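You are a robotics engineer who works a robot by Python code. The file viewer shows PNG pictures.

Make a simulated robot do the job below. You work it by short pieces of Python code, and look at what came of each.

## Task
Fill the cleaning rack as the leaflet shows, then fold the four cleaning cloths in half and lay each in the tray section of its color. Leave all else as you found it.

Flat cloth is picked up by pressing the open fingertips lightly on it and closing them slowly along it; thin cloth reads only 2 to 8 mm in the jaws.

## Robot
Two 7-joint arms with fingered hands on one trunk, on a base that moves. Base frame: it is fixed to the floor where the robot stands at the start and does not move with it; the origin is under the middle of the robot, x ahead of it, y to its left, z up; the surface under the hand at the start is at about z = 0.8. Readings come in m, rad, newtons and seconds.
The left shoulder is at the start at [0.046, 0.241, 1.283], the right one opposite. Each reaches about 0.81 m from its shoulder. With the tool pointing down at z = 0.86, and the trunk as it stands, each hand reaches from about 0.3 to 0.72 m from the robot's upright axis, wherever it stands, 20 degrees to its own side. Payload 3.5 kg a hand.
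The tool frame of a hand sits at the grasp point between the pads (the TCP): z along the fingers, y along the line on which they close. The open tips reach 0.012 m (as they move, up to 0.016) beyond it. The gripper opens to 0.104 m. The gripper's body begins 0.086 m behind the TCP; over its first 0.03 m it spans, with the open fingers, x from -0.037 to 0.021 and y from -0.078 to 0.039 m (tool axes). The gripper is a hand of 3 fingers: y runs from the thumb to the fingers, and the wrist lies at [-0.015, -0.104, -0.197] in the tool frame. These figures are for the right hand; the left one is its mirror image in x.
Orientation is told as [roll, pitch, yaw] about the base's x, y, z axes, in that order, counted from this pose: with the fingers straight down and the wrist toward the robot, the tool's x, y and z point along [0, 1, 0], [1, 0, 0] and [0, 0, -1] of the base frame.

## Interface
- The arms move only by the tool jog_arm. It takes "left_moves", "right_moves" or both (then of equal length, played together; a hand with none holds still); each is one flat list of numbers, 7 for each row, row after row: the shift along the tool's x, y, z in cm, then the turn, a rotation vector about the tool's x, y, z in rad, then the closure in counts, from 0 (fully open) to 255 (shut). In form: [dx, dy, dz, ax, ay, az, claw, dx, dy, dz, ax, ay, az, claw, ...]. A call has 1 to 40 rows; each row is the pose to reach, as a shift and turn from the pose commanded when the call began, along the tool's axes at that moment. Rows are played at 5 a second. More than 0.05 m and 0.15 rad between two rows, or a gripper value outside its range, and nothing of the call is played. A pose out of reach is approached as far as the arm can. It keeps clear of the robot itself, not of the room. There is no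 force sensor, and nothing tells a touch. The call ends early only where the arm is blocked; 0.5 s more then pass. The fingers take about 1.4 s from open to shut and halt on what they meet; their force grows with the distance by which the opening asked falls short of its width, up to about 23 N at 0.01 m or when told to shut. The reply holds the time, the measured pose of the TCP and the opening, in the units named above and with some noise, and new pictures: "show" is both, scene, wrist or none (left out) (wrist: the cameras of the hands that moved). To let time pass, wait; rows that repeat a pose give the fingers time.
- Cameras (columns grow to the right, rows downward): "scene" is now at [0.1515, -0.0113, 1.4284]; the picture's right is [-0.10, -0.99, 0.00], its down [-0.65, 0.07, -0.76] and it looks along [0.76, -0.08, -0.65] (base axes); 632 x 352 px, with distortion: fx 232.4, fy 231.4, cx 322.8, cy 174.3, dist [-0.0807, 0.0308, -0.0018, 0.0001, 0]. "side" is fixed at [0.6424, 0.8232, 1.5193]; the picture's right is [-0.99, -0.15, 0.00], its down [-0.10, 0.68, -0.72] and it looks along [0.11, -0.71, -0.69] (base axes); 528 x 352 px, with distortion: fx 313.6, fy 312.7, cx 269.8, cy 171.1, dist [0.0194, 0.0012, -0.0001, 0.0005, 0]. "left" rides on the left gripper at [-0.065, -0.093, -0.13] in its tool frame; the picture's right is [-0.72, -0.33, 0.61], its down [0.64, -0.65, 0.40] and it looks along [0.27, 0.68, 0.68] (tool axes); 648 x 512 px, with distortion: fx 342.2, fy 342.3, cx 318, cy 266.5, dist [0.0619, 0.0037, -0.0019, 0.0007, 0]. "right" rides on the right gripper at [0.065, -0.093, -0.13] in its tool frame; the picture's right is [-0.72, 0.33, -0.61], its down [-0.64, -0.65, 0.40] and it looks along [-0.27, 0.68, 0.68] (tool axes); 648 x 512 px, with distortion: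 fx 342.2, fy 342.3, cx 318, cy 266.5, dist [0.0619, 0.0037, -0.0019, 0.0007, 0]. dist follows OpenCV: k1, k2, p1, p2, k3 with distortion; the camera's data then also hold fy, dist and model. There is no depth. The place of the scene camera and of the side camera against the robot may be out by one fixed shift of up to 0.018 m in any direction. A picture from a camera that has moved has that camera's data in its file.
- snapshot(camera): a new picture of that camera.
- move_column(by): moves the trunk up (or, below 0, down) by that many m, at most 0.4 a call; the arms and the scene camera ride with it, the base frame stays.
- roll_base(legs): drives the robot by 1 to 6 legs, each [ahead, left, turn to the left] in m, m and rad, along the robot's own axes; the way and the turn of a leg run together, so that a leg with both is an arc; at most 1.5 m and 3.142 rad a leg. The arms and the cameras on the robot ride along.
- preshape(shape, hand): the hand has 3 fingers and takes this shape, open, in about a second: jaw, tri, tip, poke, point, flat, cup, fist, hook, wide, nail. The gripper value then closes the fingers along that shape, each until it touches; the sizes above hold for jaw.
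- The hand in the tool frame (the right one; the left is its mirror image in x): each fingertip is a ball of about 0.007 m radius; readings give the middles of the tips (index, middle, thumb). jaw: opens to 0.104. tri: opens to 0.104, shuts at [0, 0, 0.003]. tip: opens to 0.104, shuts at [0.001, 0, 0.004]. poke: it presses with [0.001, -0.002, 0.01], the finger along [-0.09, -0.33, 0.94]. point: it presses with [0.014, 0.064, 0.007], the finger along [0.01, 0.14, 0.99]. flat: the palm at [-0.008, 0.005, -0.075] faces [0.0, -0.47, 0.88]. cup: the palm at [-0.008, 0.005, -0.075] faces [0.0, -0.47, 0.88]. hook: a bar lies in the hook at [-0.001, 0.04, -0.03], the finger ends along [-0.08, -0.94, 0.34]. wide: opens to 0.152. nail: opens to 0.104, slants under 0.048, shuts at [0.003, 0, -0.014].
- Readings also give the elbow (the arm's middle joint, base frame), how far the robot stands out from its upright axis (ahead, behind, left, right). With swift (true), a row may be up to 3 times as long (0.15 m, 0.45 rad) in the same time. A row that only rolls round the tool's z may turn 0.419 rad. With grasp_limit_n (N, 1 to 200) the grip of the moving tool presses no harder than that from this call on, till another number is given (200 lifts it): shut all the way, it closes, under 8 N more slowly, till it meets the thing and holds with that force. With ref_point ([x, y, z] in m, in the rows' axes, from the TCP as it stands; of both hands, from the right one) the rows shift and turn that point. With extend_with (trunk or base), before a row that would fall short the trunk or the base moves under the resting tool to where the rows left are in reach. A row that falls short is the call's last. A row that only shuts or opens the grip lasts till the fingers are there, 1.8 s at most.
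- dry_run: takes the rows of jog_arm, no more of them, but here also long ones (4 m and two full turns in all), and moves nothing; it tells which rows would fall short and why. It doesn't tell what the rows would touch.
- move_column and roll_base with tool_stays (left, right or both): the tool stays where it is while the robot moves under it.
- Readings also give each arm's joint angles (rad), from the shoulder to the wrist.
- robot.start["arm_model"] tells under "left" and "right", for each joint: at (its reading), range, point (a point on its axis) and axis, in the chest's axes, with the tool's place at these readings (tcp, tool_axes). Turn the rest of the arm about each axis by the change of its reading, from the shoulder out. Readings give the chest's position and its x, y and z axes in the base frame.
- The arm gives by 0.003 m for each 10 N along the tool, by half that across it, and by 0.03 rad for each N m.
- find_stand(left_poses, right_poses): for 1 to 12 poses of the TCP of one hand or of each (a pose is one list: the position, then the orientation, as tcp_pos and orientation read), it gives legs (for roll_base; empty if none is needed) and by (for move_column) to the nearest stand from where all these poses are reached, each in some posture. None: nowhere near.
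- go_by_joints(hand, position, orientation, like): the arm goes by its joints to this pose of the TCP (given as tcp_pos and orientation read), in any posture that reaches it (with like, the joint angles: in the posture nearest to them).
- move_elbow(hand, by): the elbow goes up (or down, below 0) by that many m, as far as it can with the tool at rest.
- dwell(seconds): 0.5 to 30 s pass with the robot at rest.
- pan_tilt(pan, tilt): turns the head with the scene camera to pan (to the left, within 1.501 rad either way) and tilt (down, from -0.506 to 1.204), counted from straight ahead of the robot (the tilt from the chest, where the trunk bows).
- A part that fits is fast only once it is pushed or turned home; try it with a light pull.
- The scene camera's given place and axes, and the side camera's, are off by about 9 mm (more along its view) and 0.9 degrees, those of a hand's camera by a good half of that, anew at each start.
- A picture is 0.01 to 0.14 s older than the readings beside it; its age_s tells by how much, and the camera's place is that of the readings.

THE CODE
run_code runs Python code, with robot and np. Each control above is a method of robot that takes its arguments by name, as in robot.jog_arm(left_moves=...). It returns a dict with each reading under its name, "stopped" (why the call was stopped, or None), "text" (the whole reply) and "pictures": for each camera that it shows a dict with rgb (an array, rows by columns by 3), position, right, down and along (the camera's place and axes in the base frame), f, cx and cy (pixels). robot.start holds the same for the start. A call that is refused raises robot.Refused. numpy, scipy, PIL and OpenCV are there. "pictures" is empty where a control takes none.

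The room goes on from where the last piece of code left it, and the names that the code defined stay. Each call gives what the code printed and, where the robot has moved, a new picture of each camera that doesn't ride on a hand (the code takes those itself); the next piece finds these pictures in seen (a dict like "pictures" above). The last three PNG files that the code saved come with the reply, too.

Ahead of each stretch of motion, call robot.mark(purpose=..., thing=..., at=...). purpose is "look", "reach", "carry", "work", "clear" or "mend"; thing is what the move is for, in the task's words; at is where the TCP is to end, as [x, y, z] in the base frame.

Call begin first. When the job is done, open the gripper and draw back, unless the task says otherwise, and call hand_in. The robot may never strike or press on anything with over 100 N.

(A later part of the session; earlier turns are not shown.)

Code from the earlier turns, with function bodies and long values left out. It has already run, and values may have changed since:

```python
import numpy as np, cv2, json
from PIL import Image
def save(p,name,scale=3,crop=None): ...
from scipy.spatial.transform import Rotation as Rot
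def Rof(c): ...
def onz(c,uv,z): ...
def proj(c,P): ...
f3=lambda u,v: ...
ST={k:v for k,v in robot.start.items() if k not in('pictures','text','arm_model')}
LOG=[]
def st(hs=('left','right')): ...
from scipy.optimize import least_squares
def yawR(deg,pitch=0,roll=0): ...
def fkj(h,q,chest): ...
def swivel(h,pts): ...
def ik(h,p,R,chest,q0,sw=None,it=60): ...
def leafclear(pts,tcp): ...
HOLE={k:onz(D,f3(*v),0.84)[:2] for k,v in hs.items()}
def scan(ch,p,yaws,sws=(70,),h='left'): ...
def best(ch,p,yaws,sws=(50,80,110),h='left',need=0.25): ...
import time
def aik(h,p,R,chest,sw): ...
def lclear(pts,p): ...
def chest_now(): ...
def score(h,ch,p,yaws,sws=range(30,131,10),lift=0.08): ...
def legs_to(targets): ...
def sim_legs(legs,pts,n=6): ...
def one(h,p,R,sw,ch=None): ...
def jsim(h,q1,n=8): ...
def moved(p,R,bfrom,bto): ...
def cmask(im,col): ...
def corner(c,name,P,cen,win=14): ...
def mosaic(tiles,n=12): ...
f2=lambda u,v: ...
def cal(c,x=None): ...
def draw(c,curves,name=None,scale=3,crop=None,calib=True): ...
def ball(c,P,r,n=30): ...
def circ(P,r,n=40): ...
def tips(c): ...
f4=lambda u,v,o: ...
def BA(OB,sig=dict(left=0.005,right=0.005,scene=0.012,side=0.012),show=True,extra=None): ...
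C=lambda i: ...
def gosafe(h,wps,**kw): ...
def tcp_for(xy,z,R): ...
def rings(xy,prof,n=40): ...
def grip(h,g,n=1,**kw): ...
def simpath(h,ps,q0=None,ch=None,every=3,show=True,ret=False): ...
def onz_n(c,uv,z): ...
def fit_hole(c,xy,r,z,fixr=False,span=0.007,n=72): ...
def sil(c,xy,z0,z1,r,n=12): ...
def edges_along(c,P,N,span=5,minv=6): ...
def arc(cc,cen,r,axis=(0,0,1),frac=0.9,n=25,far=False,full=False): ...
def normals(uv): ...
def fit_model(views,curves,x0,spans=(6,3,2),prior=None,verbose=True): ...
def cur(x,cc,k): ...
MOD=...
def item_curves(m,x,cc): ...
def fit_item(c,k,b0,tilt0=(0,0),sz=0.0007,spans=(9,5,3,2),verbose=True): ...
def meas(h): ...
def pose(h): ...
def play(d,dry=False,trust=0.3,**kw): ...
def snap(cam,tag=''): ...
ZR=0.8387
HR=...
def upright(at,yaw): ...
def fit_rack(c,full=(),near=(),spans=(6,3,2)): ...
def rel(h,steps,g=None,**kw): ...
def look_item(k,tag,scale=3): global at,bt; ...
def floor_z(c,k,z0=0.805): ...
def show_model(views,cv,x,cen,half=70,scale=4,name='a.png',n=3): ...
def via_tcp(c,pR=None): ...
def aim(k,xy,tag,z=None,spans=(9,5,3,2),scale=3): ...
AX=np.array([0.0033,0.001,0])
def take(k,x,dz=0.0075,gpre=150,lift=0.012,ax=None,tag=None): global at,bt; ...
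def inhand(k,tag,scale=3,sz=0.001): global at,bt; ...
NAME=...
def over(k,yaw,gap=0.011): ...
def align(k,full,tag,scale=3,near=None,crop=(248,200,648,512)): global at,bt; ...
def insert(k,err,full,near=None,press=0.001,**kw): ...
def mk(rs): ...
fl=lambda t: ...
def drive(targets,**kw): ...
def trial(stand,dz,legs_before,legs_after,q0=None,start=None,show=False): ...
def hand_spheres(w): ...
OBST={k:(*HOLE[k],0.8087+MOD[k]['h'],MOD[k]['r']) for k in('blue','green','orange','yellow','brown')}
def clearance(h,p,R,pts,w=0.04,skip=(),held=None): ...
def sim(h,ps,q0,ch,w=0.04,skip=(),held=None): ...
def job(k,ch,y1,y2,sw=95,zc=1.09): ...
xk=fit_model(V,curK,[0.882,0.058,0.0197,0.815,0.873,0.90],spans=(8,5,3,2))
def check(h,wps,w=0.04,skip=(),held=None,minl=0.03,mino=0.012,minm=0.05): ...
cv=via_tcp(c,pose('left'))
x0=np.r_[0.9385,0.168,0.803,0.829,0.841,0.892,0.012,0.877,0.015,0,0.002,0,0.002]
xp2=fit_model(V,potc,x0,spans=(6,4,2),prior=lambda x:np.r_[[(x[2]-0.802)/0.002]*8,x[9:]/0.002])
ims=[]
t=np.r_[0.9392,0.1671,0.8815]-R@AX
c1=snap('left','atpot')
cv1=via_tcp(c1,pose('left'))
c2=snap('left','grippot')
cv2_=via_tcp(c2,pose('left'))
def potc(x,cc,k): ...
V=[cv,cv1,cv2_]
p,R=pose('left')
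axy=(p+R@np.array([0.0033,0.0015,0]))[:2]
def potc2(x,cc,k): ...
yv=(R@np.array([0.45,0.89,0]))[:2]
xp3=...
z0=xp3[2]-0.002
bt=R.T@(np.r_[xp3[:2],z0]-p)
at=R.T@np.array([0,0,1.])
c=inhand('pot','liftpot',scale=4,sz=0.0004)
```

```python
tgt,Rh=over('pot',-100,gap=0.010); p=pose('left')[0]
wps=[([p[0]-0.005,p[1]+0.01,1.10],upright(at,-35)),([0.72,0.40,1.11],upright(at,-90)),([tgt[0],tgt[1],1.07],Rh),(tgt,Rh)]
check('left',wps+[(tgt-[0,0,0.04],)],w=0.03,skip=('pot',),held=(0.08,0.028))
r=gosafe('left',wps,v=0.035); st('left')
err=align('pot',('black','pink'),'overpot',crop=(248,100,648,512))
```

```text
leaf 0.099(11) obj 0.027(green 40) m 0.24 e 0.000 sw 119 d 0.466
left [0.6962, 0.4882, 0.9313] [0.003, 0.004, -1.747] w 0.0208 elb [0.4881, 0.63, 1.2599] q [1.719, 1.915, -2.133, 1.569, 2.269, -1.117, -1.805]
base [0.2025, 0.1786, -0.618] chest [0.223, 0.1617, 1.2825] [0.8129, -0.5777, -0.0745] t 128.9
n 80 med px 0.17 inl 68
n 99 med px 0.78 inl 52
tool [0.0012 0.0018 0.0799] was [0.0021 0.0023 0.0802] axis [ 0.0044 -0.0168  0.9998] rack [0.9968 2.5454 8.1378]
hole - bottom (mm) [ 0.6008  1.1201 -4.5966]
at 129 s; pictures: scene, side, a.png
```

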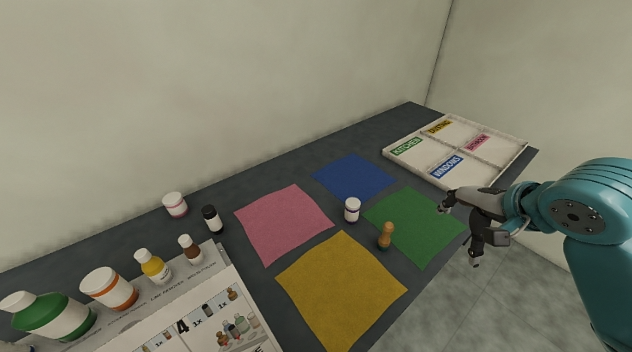

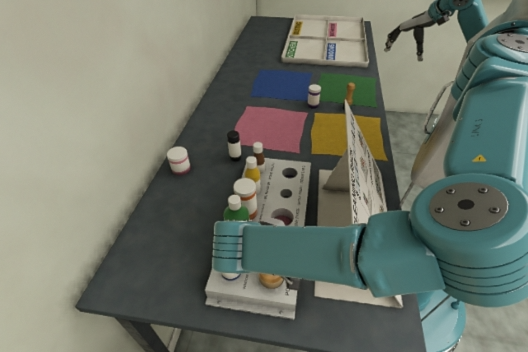

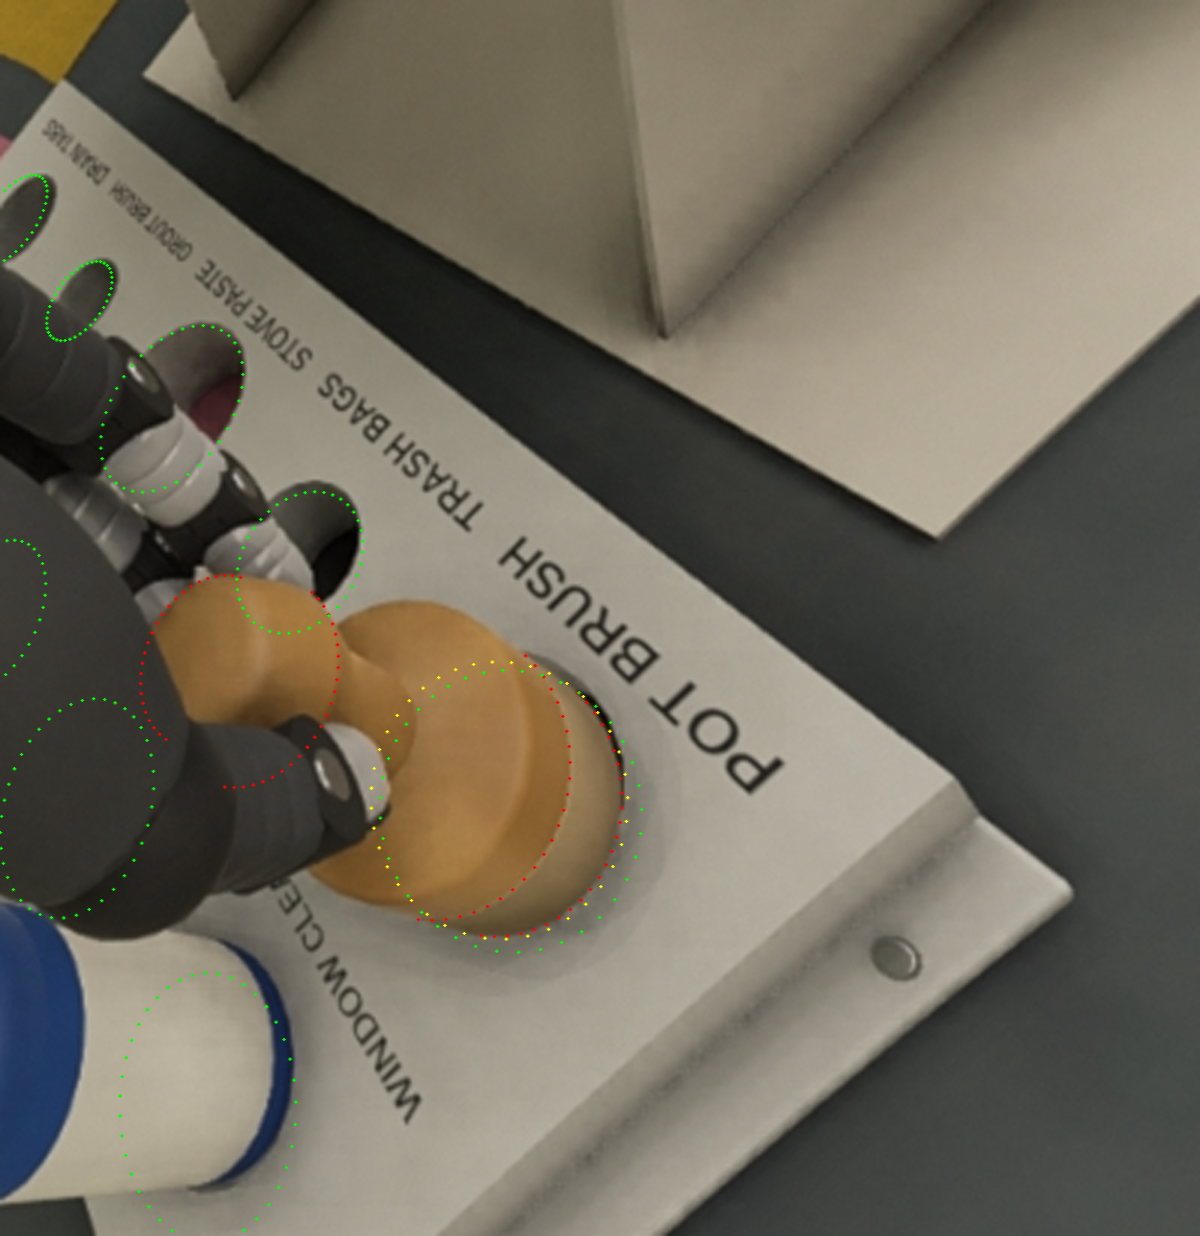

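```python
HP=np.array([HOLE[k] for k in('purple','brush','pink','black','pot')]); RU=(HP[-1]-HP[0]+HOLE['blue']-HOLE['brown']); RU/=np.linalg.norm(RU); RV=np.array([RU[1],-RU[0]]); RO=HOLE['purple']
def rk(u,v): return np.c_[RO+np.outer(u,RU)+np.outer(v,RV),np.full(len(u),ZR)]
def redges(e,n=40):
    f,b,r_,l_=e; u=np.linspace(r_+0.005,l_-0.005,2*n); v=np.linspace(f+0.005,b-0.005,n)
    return [rk(u,u*0+f),rk(u,u*0+b),rk(v*0+r_,v),rk(v*0+l_,v)]
HANDPOLY=np.array([(0,165),(200,145),(245,170),(305,215),(345,255),(362,300),(382,375),(350,400),(290,422),(240,405),(155,358),(20,511),(0,511)])
def occl(c,hulls=()):
    m=np.zeros(c['rgb'].shape[:2],np.uint8); cc=cal(c)
    if c['cam']=='left': cv2.fillPoly(m,[HANDPOLY],1)
    for P in hulls:
        P=P[(P-cc['position'])@cc['along']>0.03]
        if len(P)>3: cv2.fillConvexPoly(m,cv2.convexHull(np.clip(proj(cc,P),-2000,2000).astype(np.int32)),1)
    return cv2.dilate(m,np.ones((5,5),np.uint8))
def cyl(xy,z0,z1,r): return np.vstack([circ([*xy[:2],z0],r,24),circ([*xy[:2],z1],r,24)])
def fit_masked(c,curves,x0,mask,spans=(7,4,2),prior=None):
    x=np.array(x0,float); cc=cal(c); H,W=mask.shape
    for sp in spans:
        data=[]
        for m,P in enumerate(curves(x,cc)):
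            ok=(P-cc['position'])@cc['along']>0.05; uv=proj(cc,P); N=normals(uv)
            ok&=(uv.min(1)>2)&(uv[:,0]<W-3)&(uv[:,1]<H-3); iu=np.clip(uv.round().astype(int),0,[W-1,H-1]); ok&=mask[iu[:,1],iu[:,0]]==0
            idx=np.where(ok)[0]; E=edges_along(c,uv[idx],N[idx],sp,minv=3)
            if E: j=idx[[e[0] for e in E]]; data.append((m,j,np.array([e[1] for e in E]),N[j]))
        def f(x):
            cv=curves(x,cc); return np.concatenate([((proj(cc,cv[m][j])-E)*N).sum(1)/0.4 for m,j,E,N in data])
        so=least_squares(lambda x:np.r_[np.sign(f(x))*np.sqrt(np.log1p(f(x)**2)),prior(x) if prior else []],x,x_scale=0.001); x=so.x
    e=np.abs(f(x))*0.4; print('n',len(e),'med px %.2f'%np.median(e),'inl',(e<0.8).sum())
    return x,np.vstack([curves(x,cc)[m][j] for m,j,_,_ in data])
# rack outline from earlier clear pictures
E0_=np.array([-0.058,0.143,-0.056,0.398])
print([( (onz(C(3),f3(*v),ZR)[:2]-RO)@RU,(onz(C(3),f3(*v),ZR)[:2]-RO)@RV) for v in[(617,872),(888,916),(933,487),(746,470)]])
for i in(16,46,3):
    cvv=lambda x,cc:[P+x[:3] for P in redges(x[3:])]+[arc(cc,np.r_[HOLE[k],ZR]+x[:3],HR[k],full=True,n=50) for k in HOLE if not(i==46 and k in('orange','green','blue','brown'))]
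    m=occl(LOG[i],[cyl(HOLE['brown'],0.84,0.97,0.02)] if i==46 else [])
    x,_=fit_masked(LOG[i],cvv,np.r_[0,0,0,-0.062,0.14,-0.055,0.397],m,spans=(8,4,2),prior=lambda x:np.r_[x[:3]/0.002,(x[3:]-E0_)/0.02]); print(i,x)
```

```text
[(np.float64(0.3980759675561249), np.float64(0.13744044003551445)), (np.float64(0.39829370332476693), np.float64(-0.06180745295260468)), (np.float64(-0.05520381718091778), np.float64(-0.061367864047489944)), (np.float64(-0.05130370812848651), np.float64(0.13819541496609486))]
n 344 med px 0.12 inl 340
16 [-0.0001 -0.      0.0001 -0.0608  0.1392 -0.0693  0.3976]
n 192 med px 0.14 inl 186
46 [ 0.0004 -0.0001 -0.0018 -0.0584  0.139  -0.0538  0.3974]
n 740 med px 0.12 inl 740
3 [ 0.0003 -0.0009 -0.0014 -0.0616  0.1401 -0.0552  0.3978]
at 129 s; pictures: none, as the robot has not moved
```

```python
RE=np.array([-0.0608,0.1392,-0.0545,0.3976])
FILLED={'blue','green','orange','yellow','brown'}
def align(k,full,tag,scale=3,near=None,crop=(248,100,648,512),c=None):
    global bt,at
    if c is None: time.sleep(0.3); c=snap('left',tag)
    p,R=c['tcp']; cv=via_tcp(c)
    x,a=fit_item(cv,k,p+R@bt,(R@at)[:2],sz=0.0002)
    hulls=[cyl(x,x[2],x[2]+MOD[k]['h'],MOD[k]['r']-0.0003)]+[cyl(HOLE[j],ZR,0.8087+MOD[j]['h'],MOD[j]['r']+0.003) for j in FILLED]
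    m=occl(cv,hulls); cvv=lambda o,cc:[P+o for P in redges(RE)]+[arc(cc,np.r_[HOLE[j],ZR]+o,HR[j],full=True,n=70) for j in HOLE if j not in FILLED]
    o,used=fit_masked(cv,cvv,np.zeros(3),m,spans=(9,5,3,2),prior=lambda o:o/np.array([0.003,0.003,0.001]))
    print('tool',R.T@(x[:3]-p),'was',bt,'axis',a,'rack',o*1000); bt=R.T@(x[:3]-p); at=R.T@a
    err=np.r_[HOLE[k],ZR]+o-x[:3]; print('hole - bottom (mm)',err*1000)
    draw(cv,item_curves(MOD[k],x,cal(cv))+[(circ(np.r_[HOLE[k],ZR]+o,HR[k]),(0,255,0)),(used,(0,255,255)),(circ(x[:3],MOD[k]['r']),(255,255,0))],'a.png',scale,crop)
    return err
err=align('pot',None,'',c=LOG[-1])
```

```text
n 80 med px 0.16 inl 68
n 232 med px 0.40 inl 178
tool [0.0012 0.0018 0.0798] was [0.0012 0.0018 0.0799] axis [ 0.0044 -0.0167  0.9999] rack [-0.3287 -1.3888  3.2381]
hole - bottom (mm) [-0.7223 -2.8188 -9.516 ]
at 129 s; pictures: a.png
```

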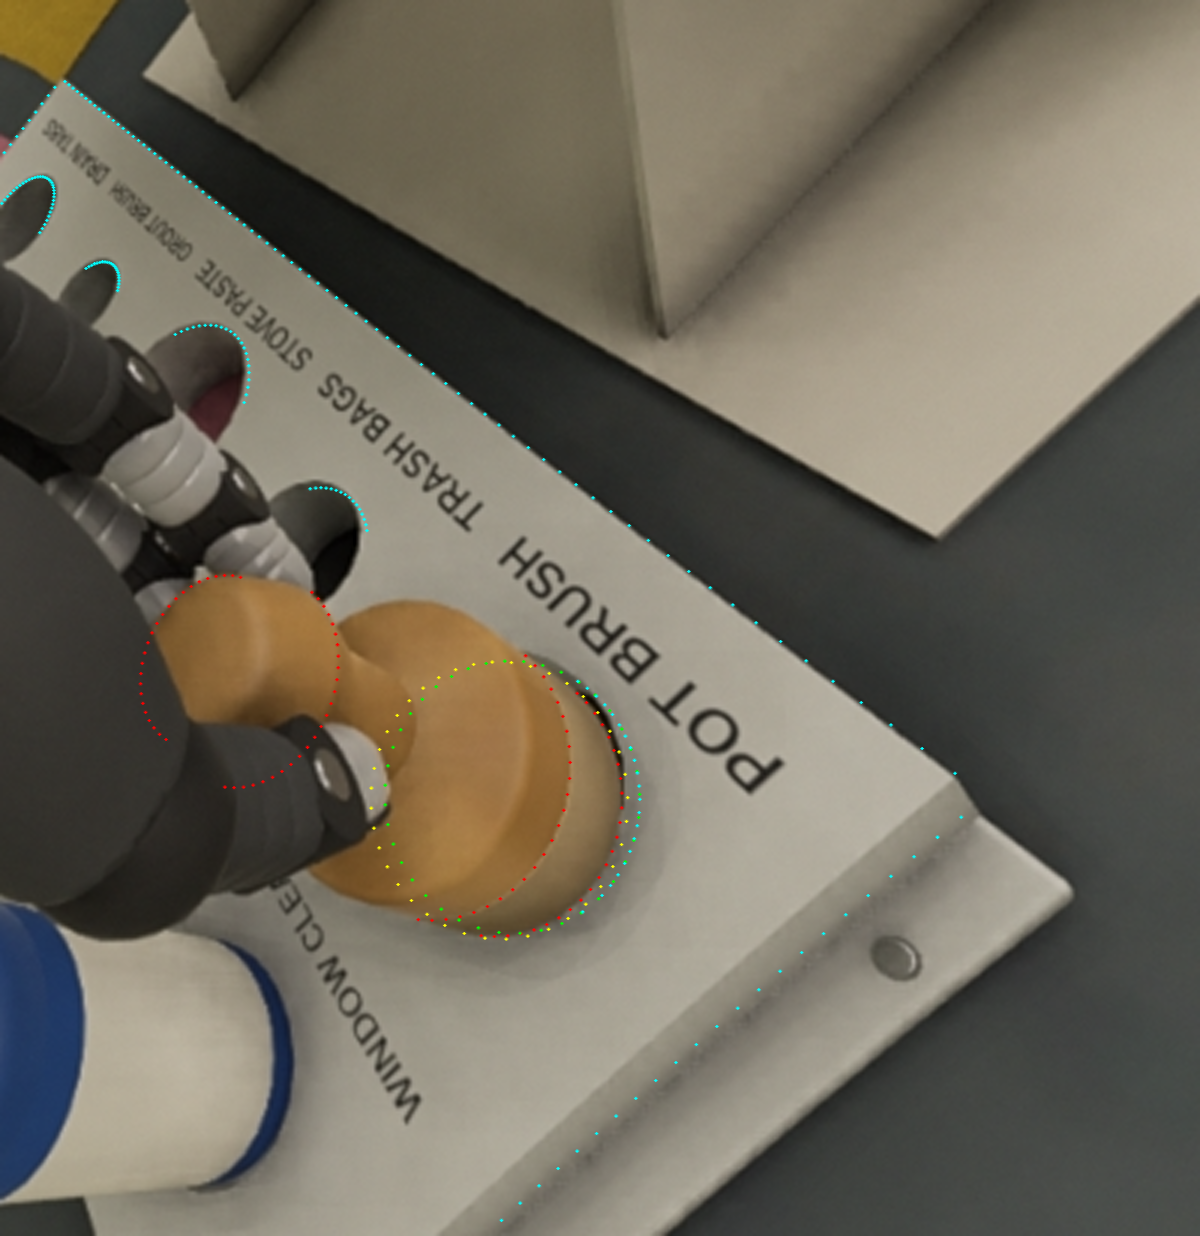

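```python
def rigid(P,o,c0): return (P-c0)@Rot.from_rotvec(o[3:]).as_matrix().T+c0+o[:3]
def align(k,full,tag,scale=3,near=None,crop=(248,100,648,512),c=None,o0=None,spans=(7,4,3,2)):
    global bt,at,RO6
    if c is None: time.sleep(0.3); c=snap('left',tag)
    p,R=c['tcp']; cv=via_tcp(c); c0=np.r_[HOLE[k],ZR]
    x,a=fit_item(cv,k,p+R@bt,(R@at)[:2],sz=0.0002)
    hulls=[cyl(x,x[2],x[2]+MOD[k]['h'],MOD[k]['r']-0.0003)]+[cyl(HOLE[j],ZR,0.8087+MOD[j]['h'],MOD[j]['r']+0.003) for j in FILLED]
    m=occl(cv,hulls); cvv=lambda o,cc:[rigid(P,o,c0) for P in redges(RE)+[arc(cc,np.r_[HOLE[j],ZR],HR[j],full=True,n=70) for j in HOLE if j not in FILLED]]
    o,used=fit_masked(cv,cvv,RO6 if o0 is None else o0,m,spans=spans,prior=lambda o:o/np.array([0.004,0.004,0.002,0.008,0.008,0.008])); RO6=o
    print('tool',R.T@(x[:3]-p),'was',bt,'axis',a,'rack',o*1000); bt=R.T@(x[:3]-p); at=R.T@a
    err=c0+o[:3]-x[:3]; print('hole - bottom (mm)',err*1000)
    draw(cv,item_curves(MOD[k],x,cal(cv))+[(circ(c0+o[:3],HR[k]),(0,255,0)),(used,(0,255,255)),(circ(x[:3],MOD[k]['r']),(255,255,0))],'a.png',scale,crop)
    return err
c=LOG[-1]; cc=cal(via_tcp(c)); c0=np.r_[HOLE['pot'],ZR]
cor=rk(np.array([RE[3],RE[2]]),np.array([RE[0],RE[0]])); uv=np.array([f3(955,778),f3(65,80)])+[248,100]
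o=least_squares(lambda o:np.r_[(proj(cc,rigid(cor,o,c0))-uv).ravel()/0.5,o/np.array([0.004,0.004,0.002,0.008,0.008,0.008])],np.zeros(6),x_scale=0.001).x; print(o*1000)
print('given cam vs tcp cam',(cal(c)['position']-cc['position'])*1000,Rot.from_matrix(Rof(cal(c)).T@Rof(cc)).as_rotvec()*1000)
err=align('pot',None,'',c=c,o0=o,spans=(4,3,2))
```

```text
[-0.1837 -6.6145 -0.0154  2.605  -0.0537 -2.6774]
given cam vs tcp cam [ 0.0736  0.9888 -0.7584] [-0.4008 -1.6308  0.1036]
n 80 med px 0.16 inl 68
n 219 med px 0.10 inl 219
tool [0.0012 0.0018 0.0798] was [0.0012 0.0018 0.0798] axis [ 0.0044 -0.0166  0.9999] rack [-0.1114 -6.1956  2.3885  4.7105  2.8104 -2.7822]
hole - bottom (mm) [ -0.5032  -7.6299 -10.3849]
at 129 s; pictures: a.png
```

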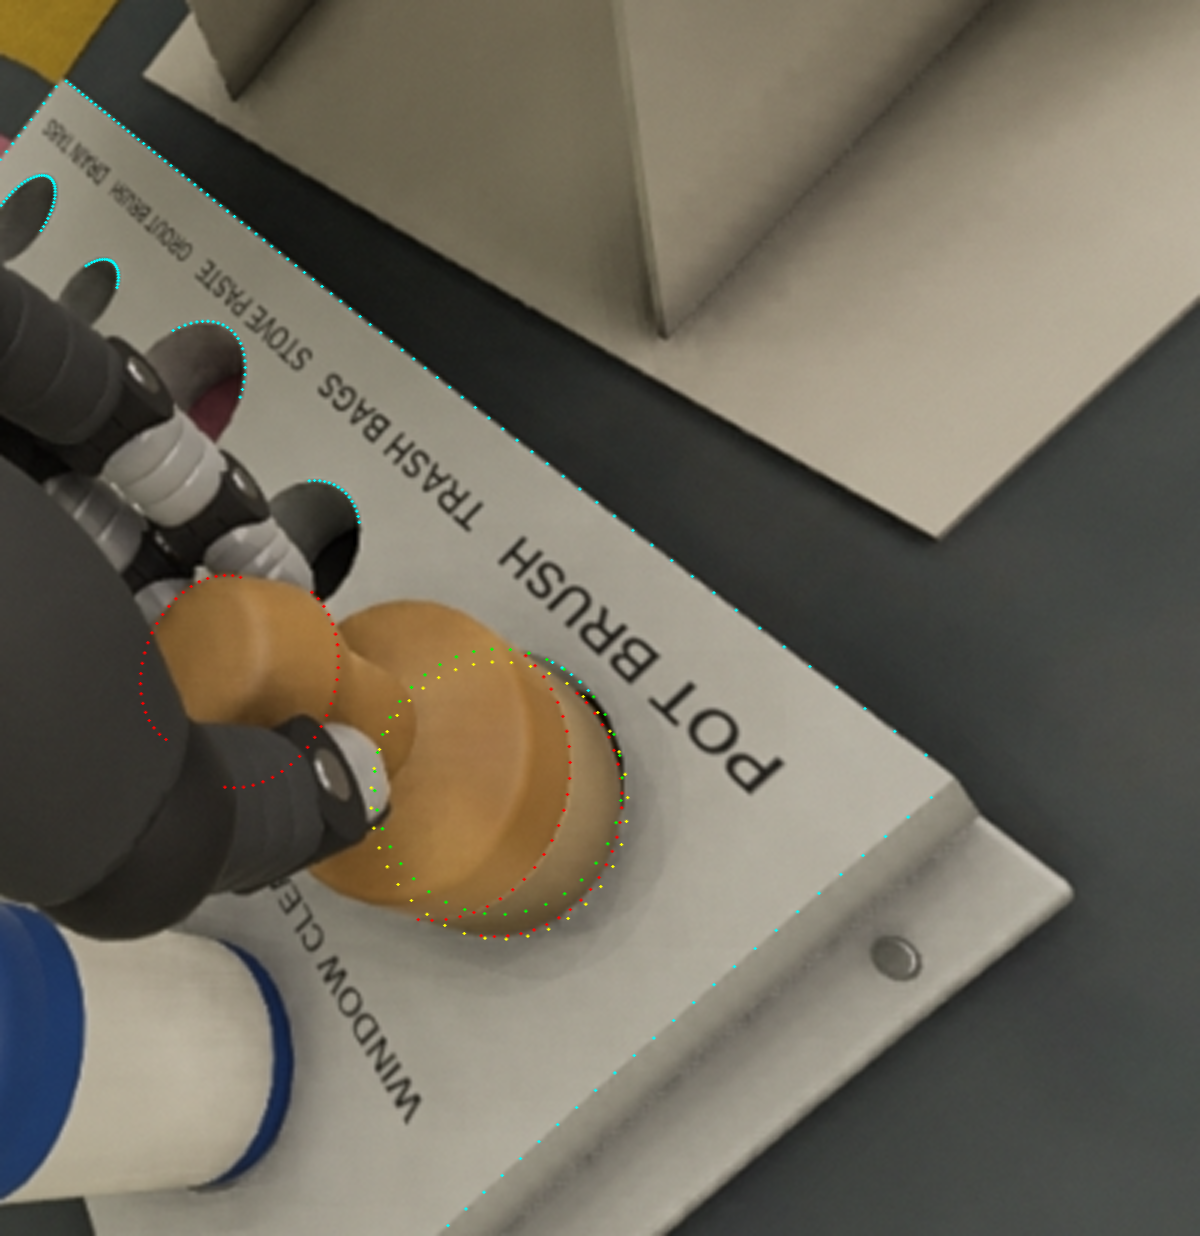

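```python
err=insert('pot',err,None); st('left')
```

```text
n 81 med px 0.14 inl 71
n 231 med px 0.13 inl 230
tool [0.002  0.0019 0.0798] was [0.0012 0.0018 0.0798] axis [-0.0026 -0.0132  0.9999] rack [ 0.158  -6.9998 -0.7583  2.1823  7.7219 -2.7652]
hole - bottom (mm) [ 0.0054  1.0599 -6.2332]
went 0.013900000000000023 of 0.012233203766127238
n 79 med px 0.38 inl 56
shift in hand [-0.9592 -1.1427 -8.3209]
seems blocked
left [0.6947, 0.4819, 0.9101] [0.001, 0.004, -1.747] w 0.0212 elb [0.4952, 0.6269, 1.2588] q [1.726, 1.878, -2.213, 1.559, 2.304, -1.047, -1.838]
base [0.2025, 0.1786, -0.618] chest [0.223, 0.1617, 1.2825] [0.8128, -0.5777, -0.0745] t 130.8
at 131 s; pictures: scene, side, a.png
```

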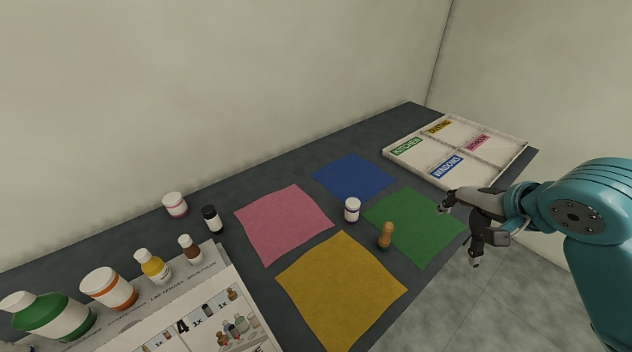

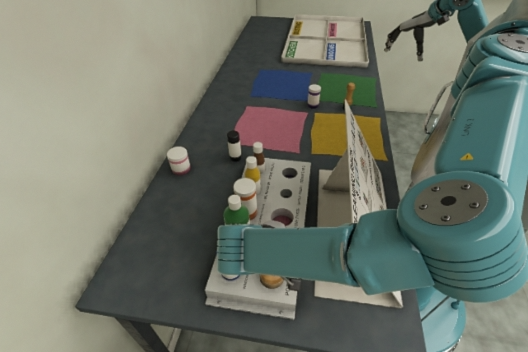

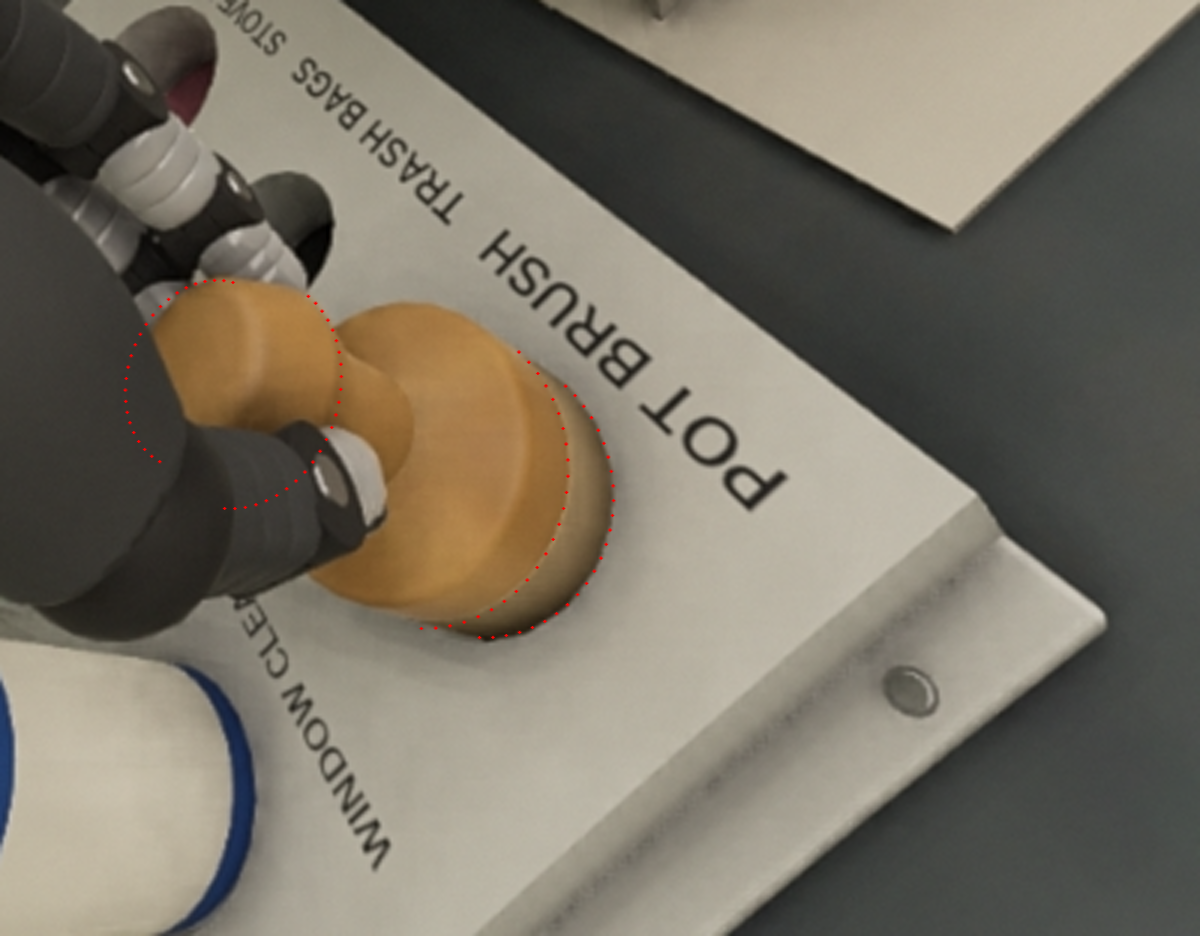

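```python
z0=meas('left')[0][2]
rel('left',[[0,0,-z] for z in(0.007,0.014,0.020,0.0235)]); print(z0-meas('left')[0][2]); st('left')
c=snap('left','homepot'); save(c,'a.png',3,(248,200,648,512))
```

```text
0.022199999999999998
left [0.6951, 0.4806, 0.8879] [0.003, 0.004, -1.747] w 0.0212 elb [0.5102, 0.6213, 1.2561] q [1.751, 1.824, -2.332, 1.506, 2.381, -0.984, -1.922]
base [0.2025, 0.1786, -0.618] chest [0.223, 0.1617, 1.2825] [0.8129, -0.5777, -0.0745] t 132.0
at 132 s; pictures: scene, side, a.png
```

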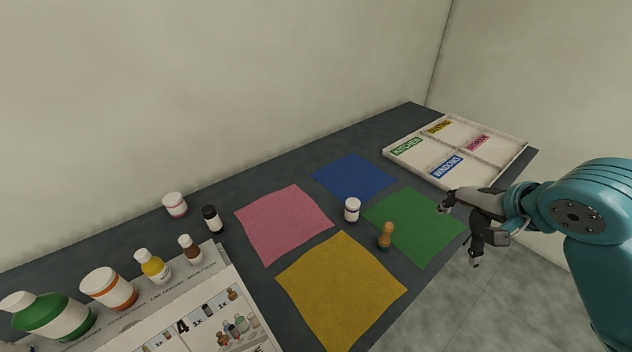

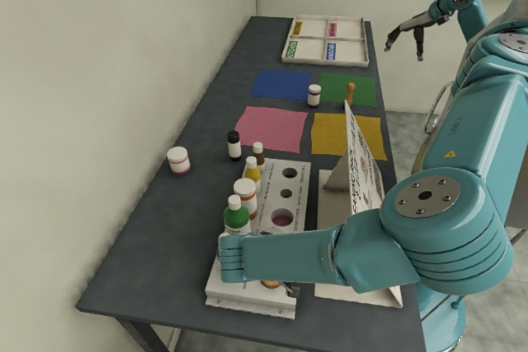

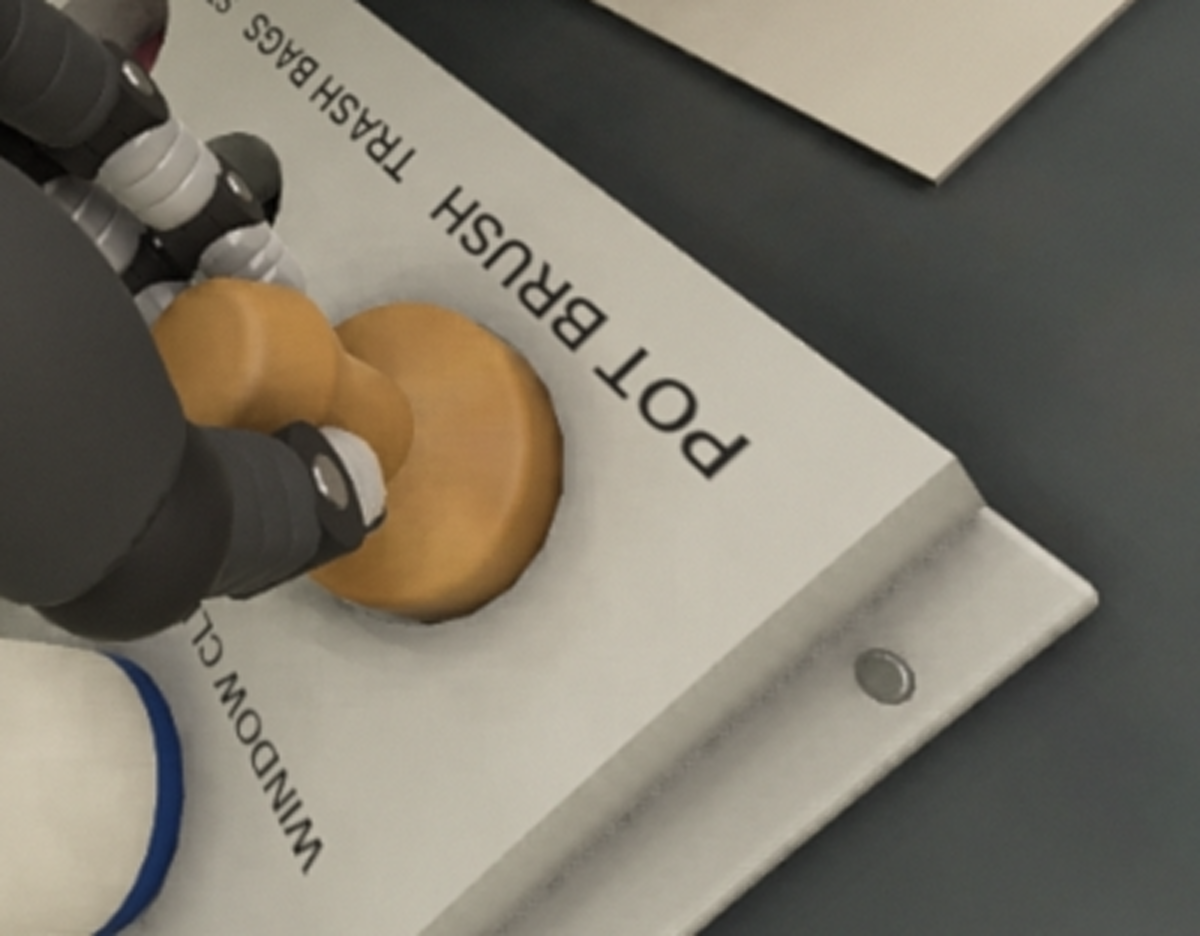

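```python
def seated(k):
    FILLED.add(k); OBST[k]=(*HOLE[k],0.8087+MOD[k]['h'],MOD[k]['r'])
seated('pot')
Rk=yawR(-35); t=tcp_for(xk[:2],0.891,Rk); p=pose('left')[0]
wps=[(p+[0,0,0.15],),([0.78,0.25,1.07],yawR(-65)),(t+[-0.01,0.01,0.10],Rk,105),(t+[0,0,0.03],Rk,105)]
check('left',wps+[(t,)],w=0.055,skip=('pot','black'))
robot.mark(purpose='clear',thing=NAME['pot'],at=fl(p+[0,0,0.15]))
grip('left',130)
robot.mark(purpose='reach',thing=NAME['black'],at=fl(t))
gosafe('left',wps); st('left')
xa=aim('black',xk,'preblack',scale=3)
```

```text
leaf 0.095(11) obj 0.049(blue 8) m 0.34 e 0.000 sw 99 d 0.512
left [0.8744, 0.0578, 0.9203] [-0.004, 0.001, -0.611] w 0.061 elb [0.6762, 0.3613, 1.2131] q [1.388, 0.744, -1.705, 1.281, 0.96, -0.724, 0.878]
base [0.2025, 0.1786, -0.618] chest [0.2228, 0.1617, 1.2829] [0.8129, -0.5777, -0.0742] t 137.5
n 79 med px 0.22 inl 73
aim black [0.8829 0.0554 0.8001] shift [ 2.8483 -3.6833]
at 138 s; pictures: scene, side, a.png
```

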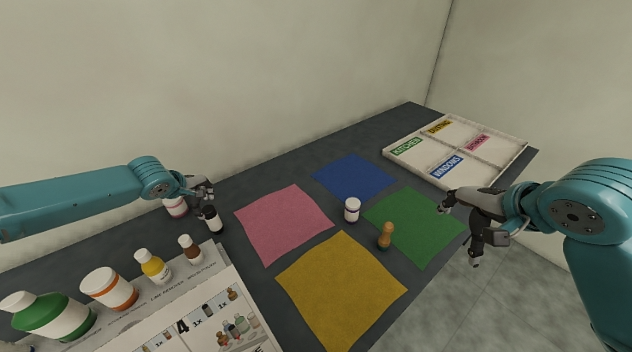

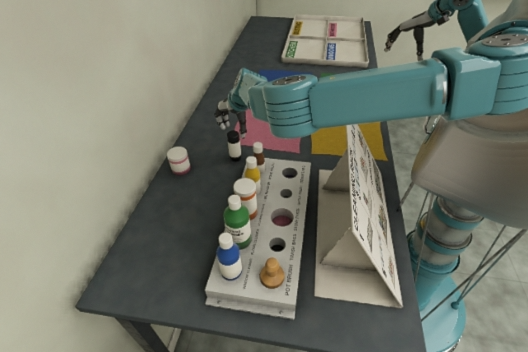

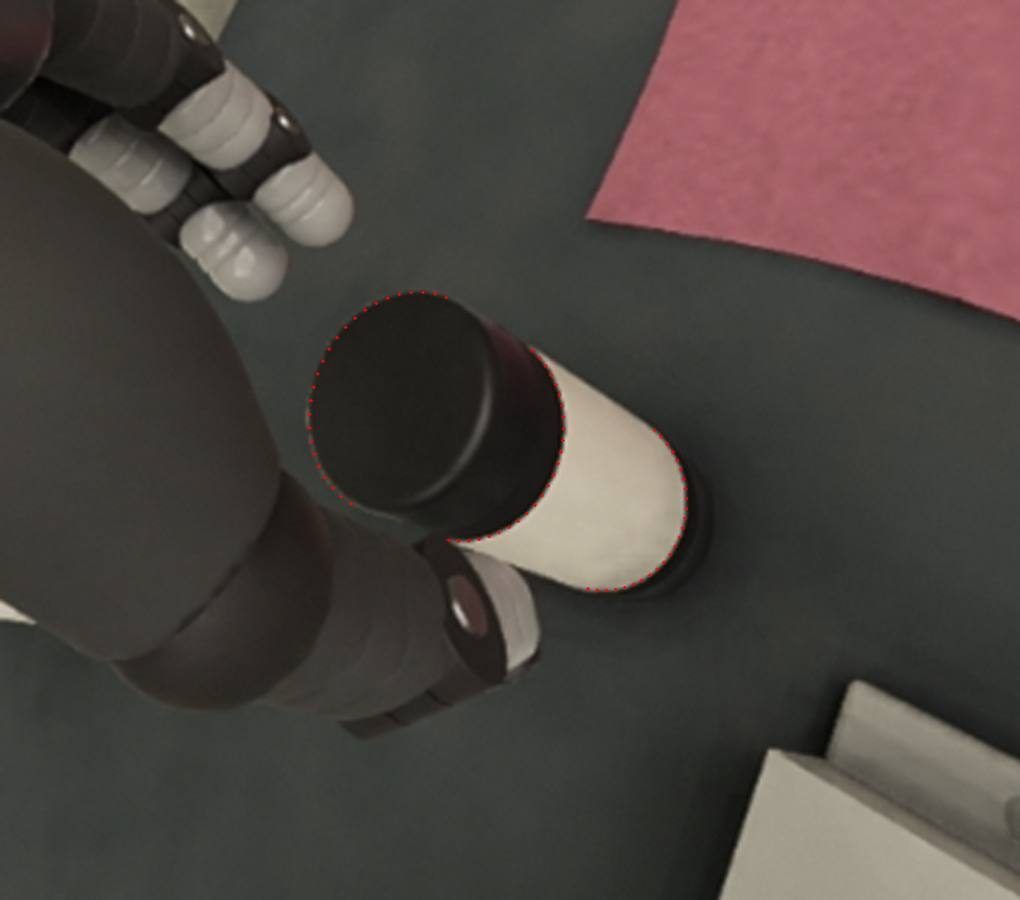

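```python
c=take('black',xa,dz=0.010,gpre=120)
assert ST['left_grip_width']>0.022 and abs(bt[2]-0.092)<0.004
tgt,Rh=over('black',-100,gap=0.009); tgt=tgt+[0,-0.006,0]; p=pose('left')[0]
wps=[([p[0]-0.005,p[1]+0.005,1.09],upright(at,-45)),([0.72,0.28,1.10],upright(at,-90)),([tgt[0],tgt[1]-0.01,1.06],Rh),(tgt,Rh)]
check('left',wps+[(tgt-[0,0,0.04],)],w=0.04,skip=('black',),held=(0.092,0.02))
r=gosafe('left',wps,v=0.035); st('left')
err=align('black',None,'overblack',o0=np.array([0,-0.0065,0.001,0.003,0.004,-0.003]))
```

```text
w 0.0295 [[-0.0057, 0.0221, 0.0039], [0.0115, 0.022, 0.0042], [-0.0007, -0.0242, 0.0034]]
w 0.029 [[-0.0068, 0.0218, 0.004], [0.011, 0.0218, 0.0041], [-0.0004, -0.0231, 0.0028]]
n 59 med px 0.13 inl 55
in hand: was [0.0034 0.001  0.0919] now [ 0.0019 -0.0003  0.089 ] [-0.0007  0.0098 -1.    ]
leaf 0.060(11) obj 0.021(pot 5) m 0.42 e 0.000 sw 119 d 0.424
left [0.6939, 0.3942, 0.9371] [-0.004, -0.008, -1.746] w 0.029 elb [0.5149, 0.6194, 1.2718] q [1.543, 1.799, -1.997, 1.796, 2.241, -0.895, -1.56]
base [0.2025, 0.1786, -0.618] chest [0.223, 0.1617, 1.2824] [0.8129, -0.5777, -0.0745] t 146.4
n 58 med px 0.11 inl 57
n 165 med px 0.11 inl 162
tool [ 0.002  -0.0003  0.089 ] was [ 0.0019 -0.0003  0.089 ] axis [ 0.0037 -0.0032  1.    ] rack [-0.0246 -5.5367  1.041   3.5827  5.9973 -1.5396]
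hole - bottom (mm) [-0.1145  0.6647 -8.3692]
at 146 s; pictures: scene, side, a.png
```

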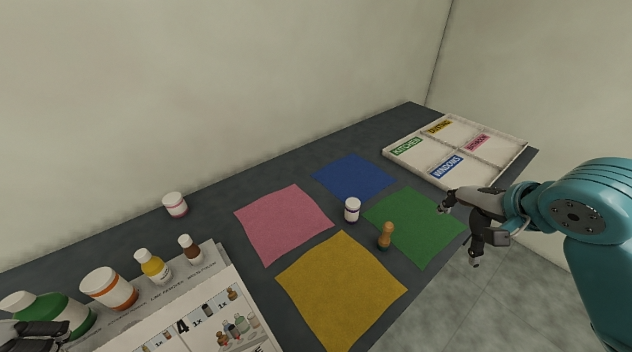

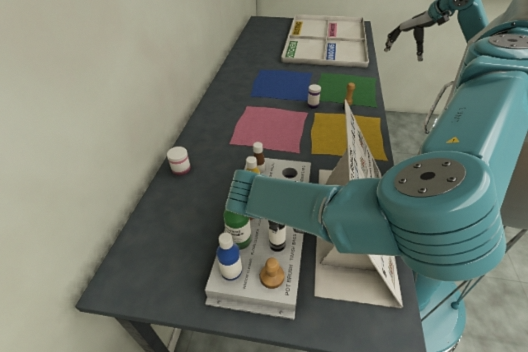

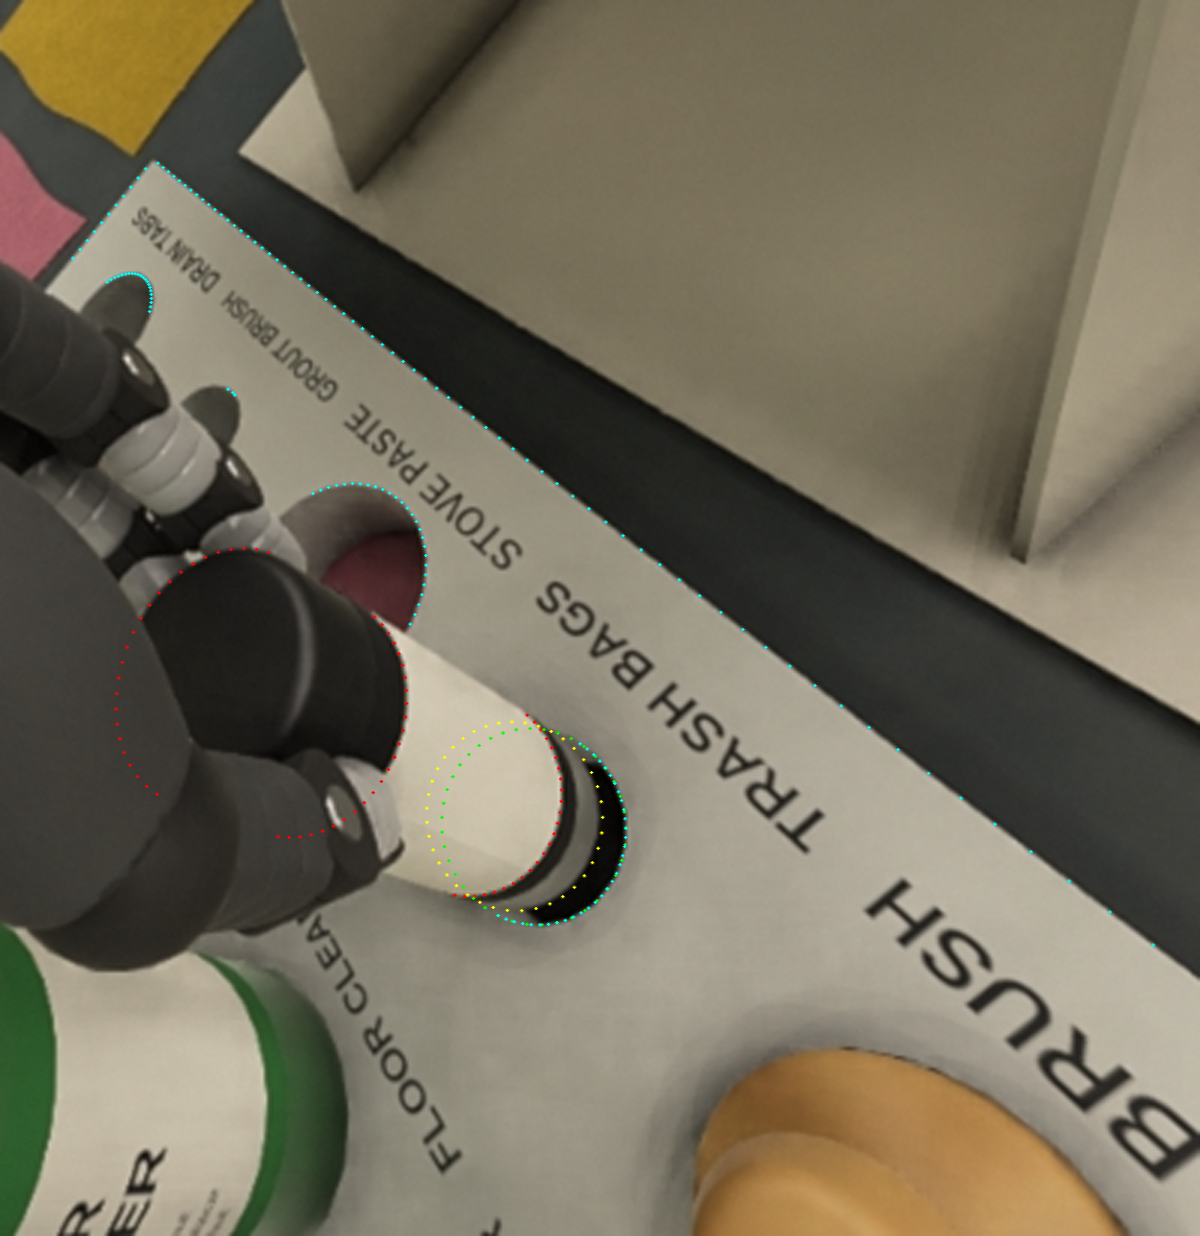

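```python
def insert(k,err,full=None,near=None,press=0.001,**kw):
    e=np.r_[err[:2],0]; gap=-err[2]
    if np.linalg.norm(e)>0.0018:
        d=max(gap-0.004,0); rel('left',[e*0.8+[0,0,-d*0.5],e+[0,0,-d]])
        err=align(k,full,'over2'+k,near=near,**kw); e=np.r_[err[:2],0]; gap=-err[2]
        if np.linalg.norm(e)>0.002: print('not lined up yet'); return err
    z0=meas('left')[0][2]; c0=LOG[-1]
    zs=list(np.linspace(0,gap+0.006,int(np.ceil((gap+0.006)/0.004))+1)[1:]); zs[0]*=0.5
    rel('left',[e+[0,0,-z] for z in zs]); dz=z0-meas('left')[0][2]; print('went',dz,'of',zs[-1])
    time.sleep(0.2); c=snap('left','in'+k)
    # has the held thing moved in the hand? compare its upper rings in the two pictures
    m=dict(MOD[k]); m['rings']=[r for r in m['rings'] if r[0]>0.03]; sh=[]
    for cc_ in(c0,c):
        cv=via_tcp(cc_); p,R=cc_['tcp']; a=R@at; base=p+R@bt
        f=lambda x,cc,_:item_curves(m,np.r_[base+[0,0,x[0]],a[:2]/a[2]/10],cc)
        sh.append(fit_model([cv],f,[0.],spans=(8,4,2),verbose=False)[0])
    print('rose in the hand by mm',(sh[1]-sh[0])*1000)
    if dz<zs[-1]-0.002 or sh[1]-sh[0]>0.003:
        save(c,'a.png',3,(248,200,648,512)); print('seems blocked'); return err
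    rest=0.030-0.006+press
    rel('left',[[0,0,-z] for z in(0.007,0.015,0.021,rest)]); print('total',z0-meas('left')[0][2],'expected',gap+0.030)
    c=snap('left','home'+k); save(c,'a.png',3,(248,200,648,512)); return None
err=insert('black',np.array([-0.0004,0.0012,-0.0075])); st('left')
```

```text
went 0.01319999999999999 of 0.0135
rose in the hand by mm -0.6374421945067464
total 0.03839999999999999 expected 0.0375
left [0.6935, 0.3943, 0.8987] [-0.002, -0.009, -1.749] w 0.0289 elb [0.5381, 0.6032, 1.2678] q [1.518, 1.719, -2.11, 1.723, 2.346, -0.792, -1.695]
base [0.2025, 0.1786, -0.618] chest [0.2229, 0.1616, 1.2824] [0.8129, -0.5776, -0.0745] t 148.8
at 149 s; pictures: scene, side, a.png
```

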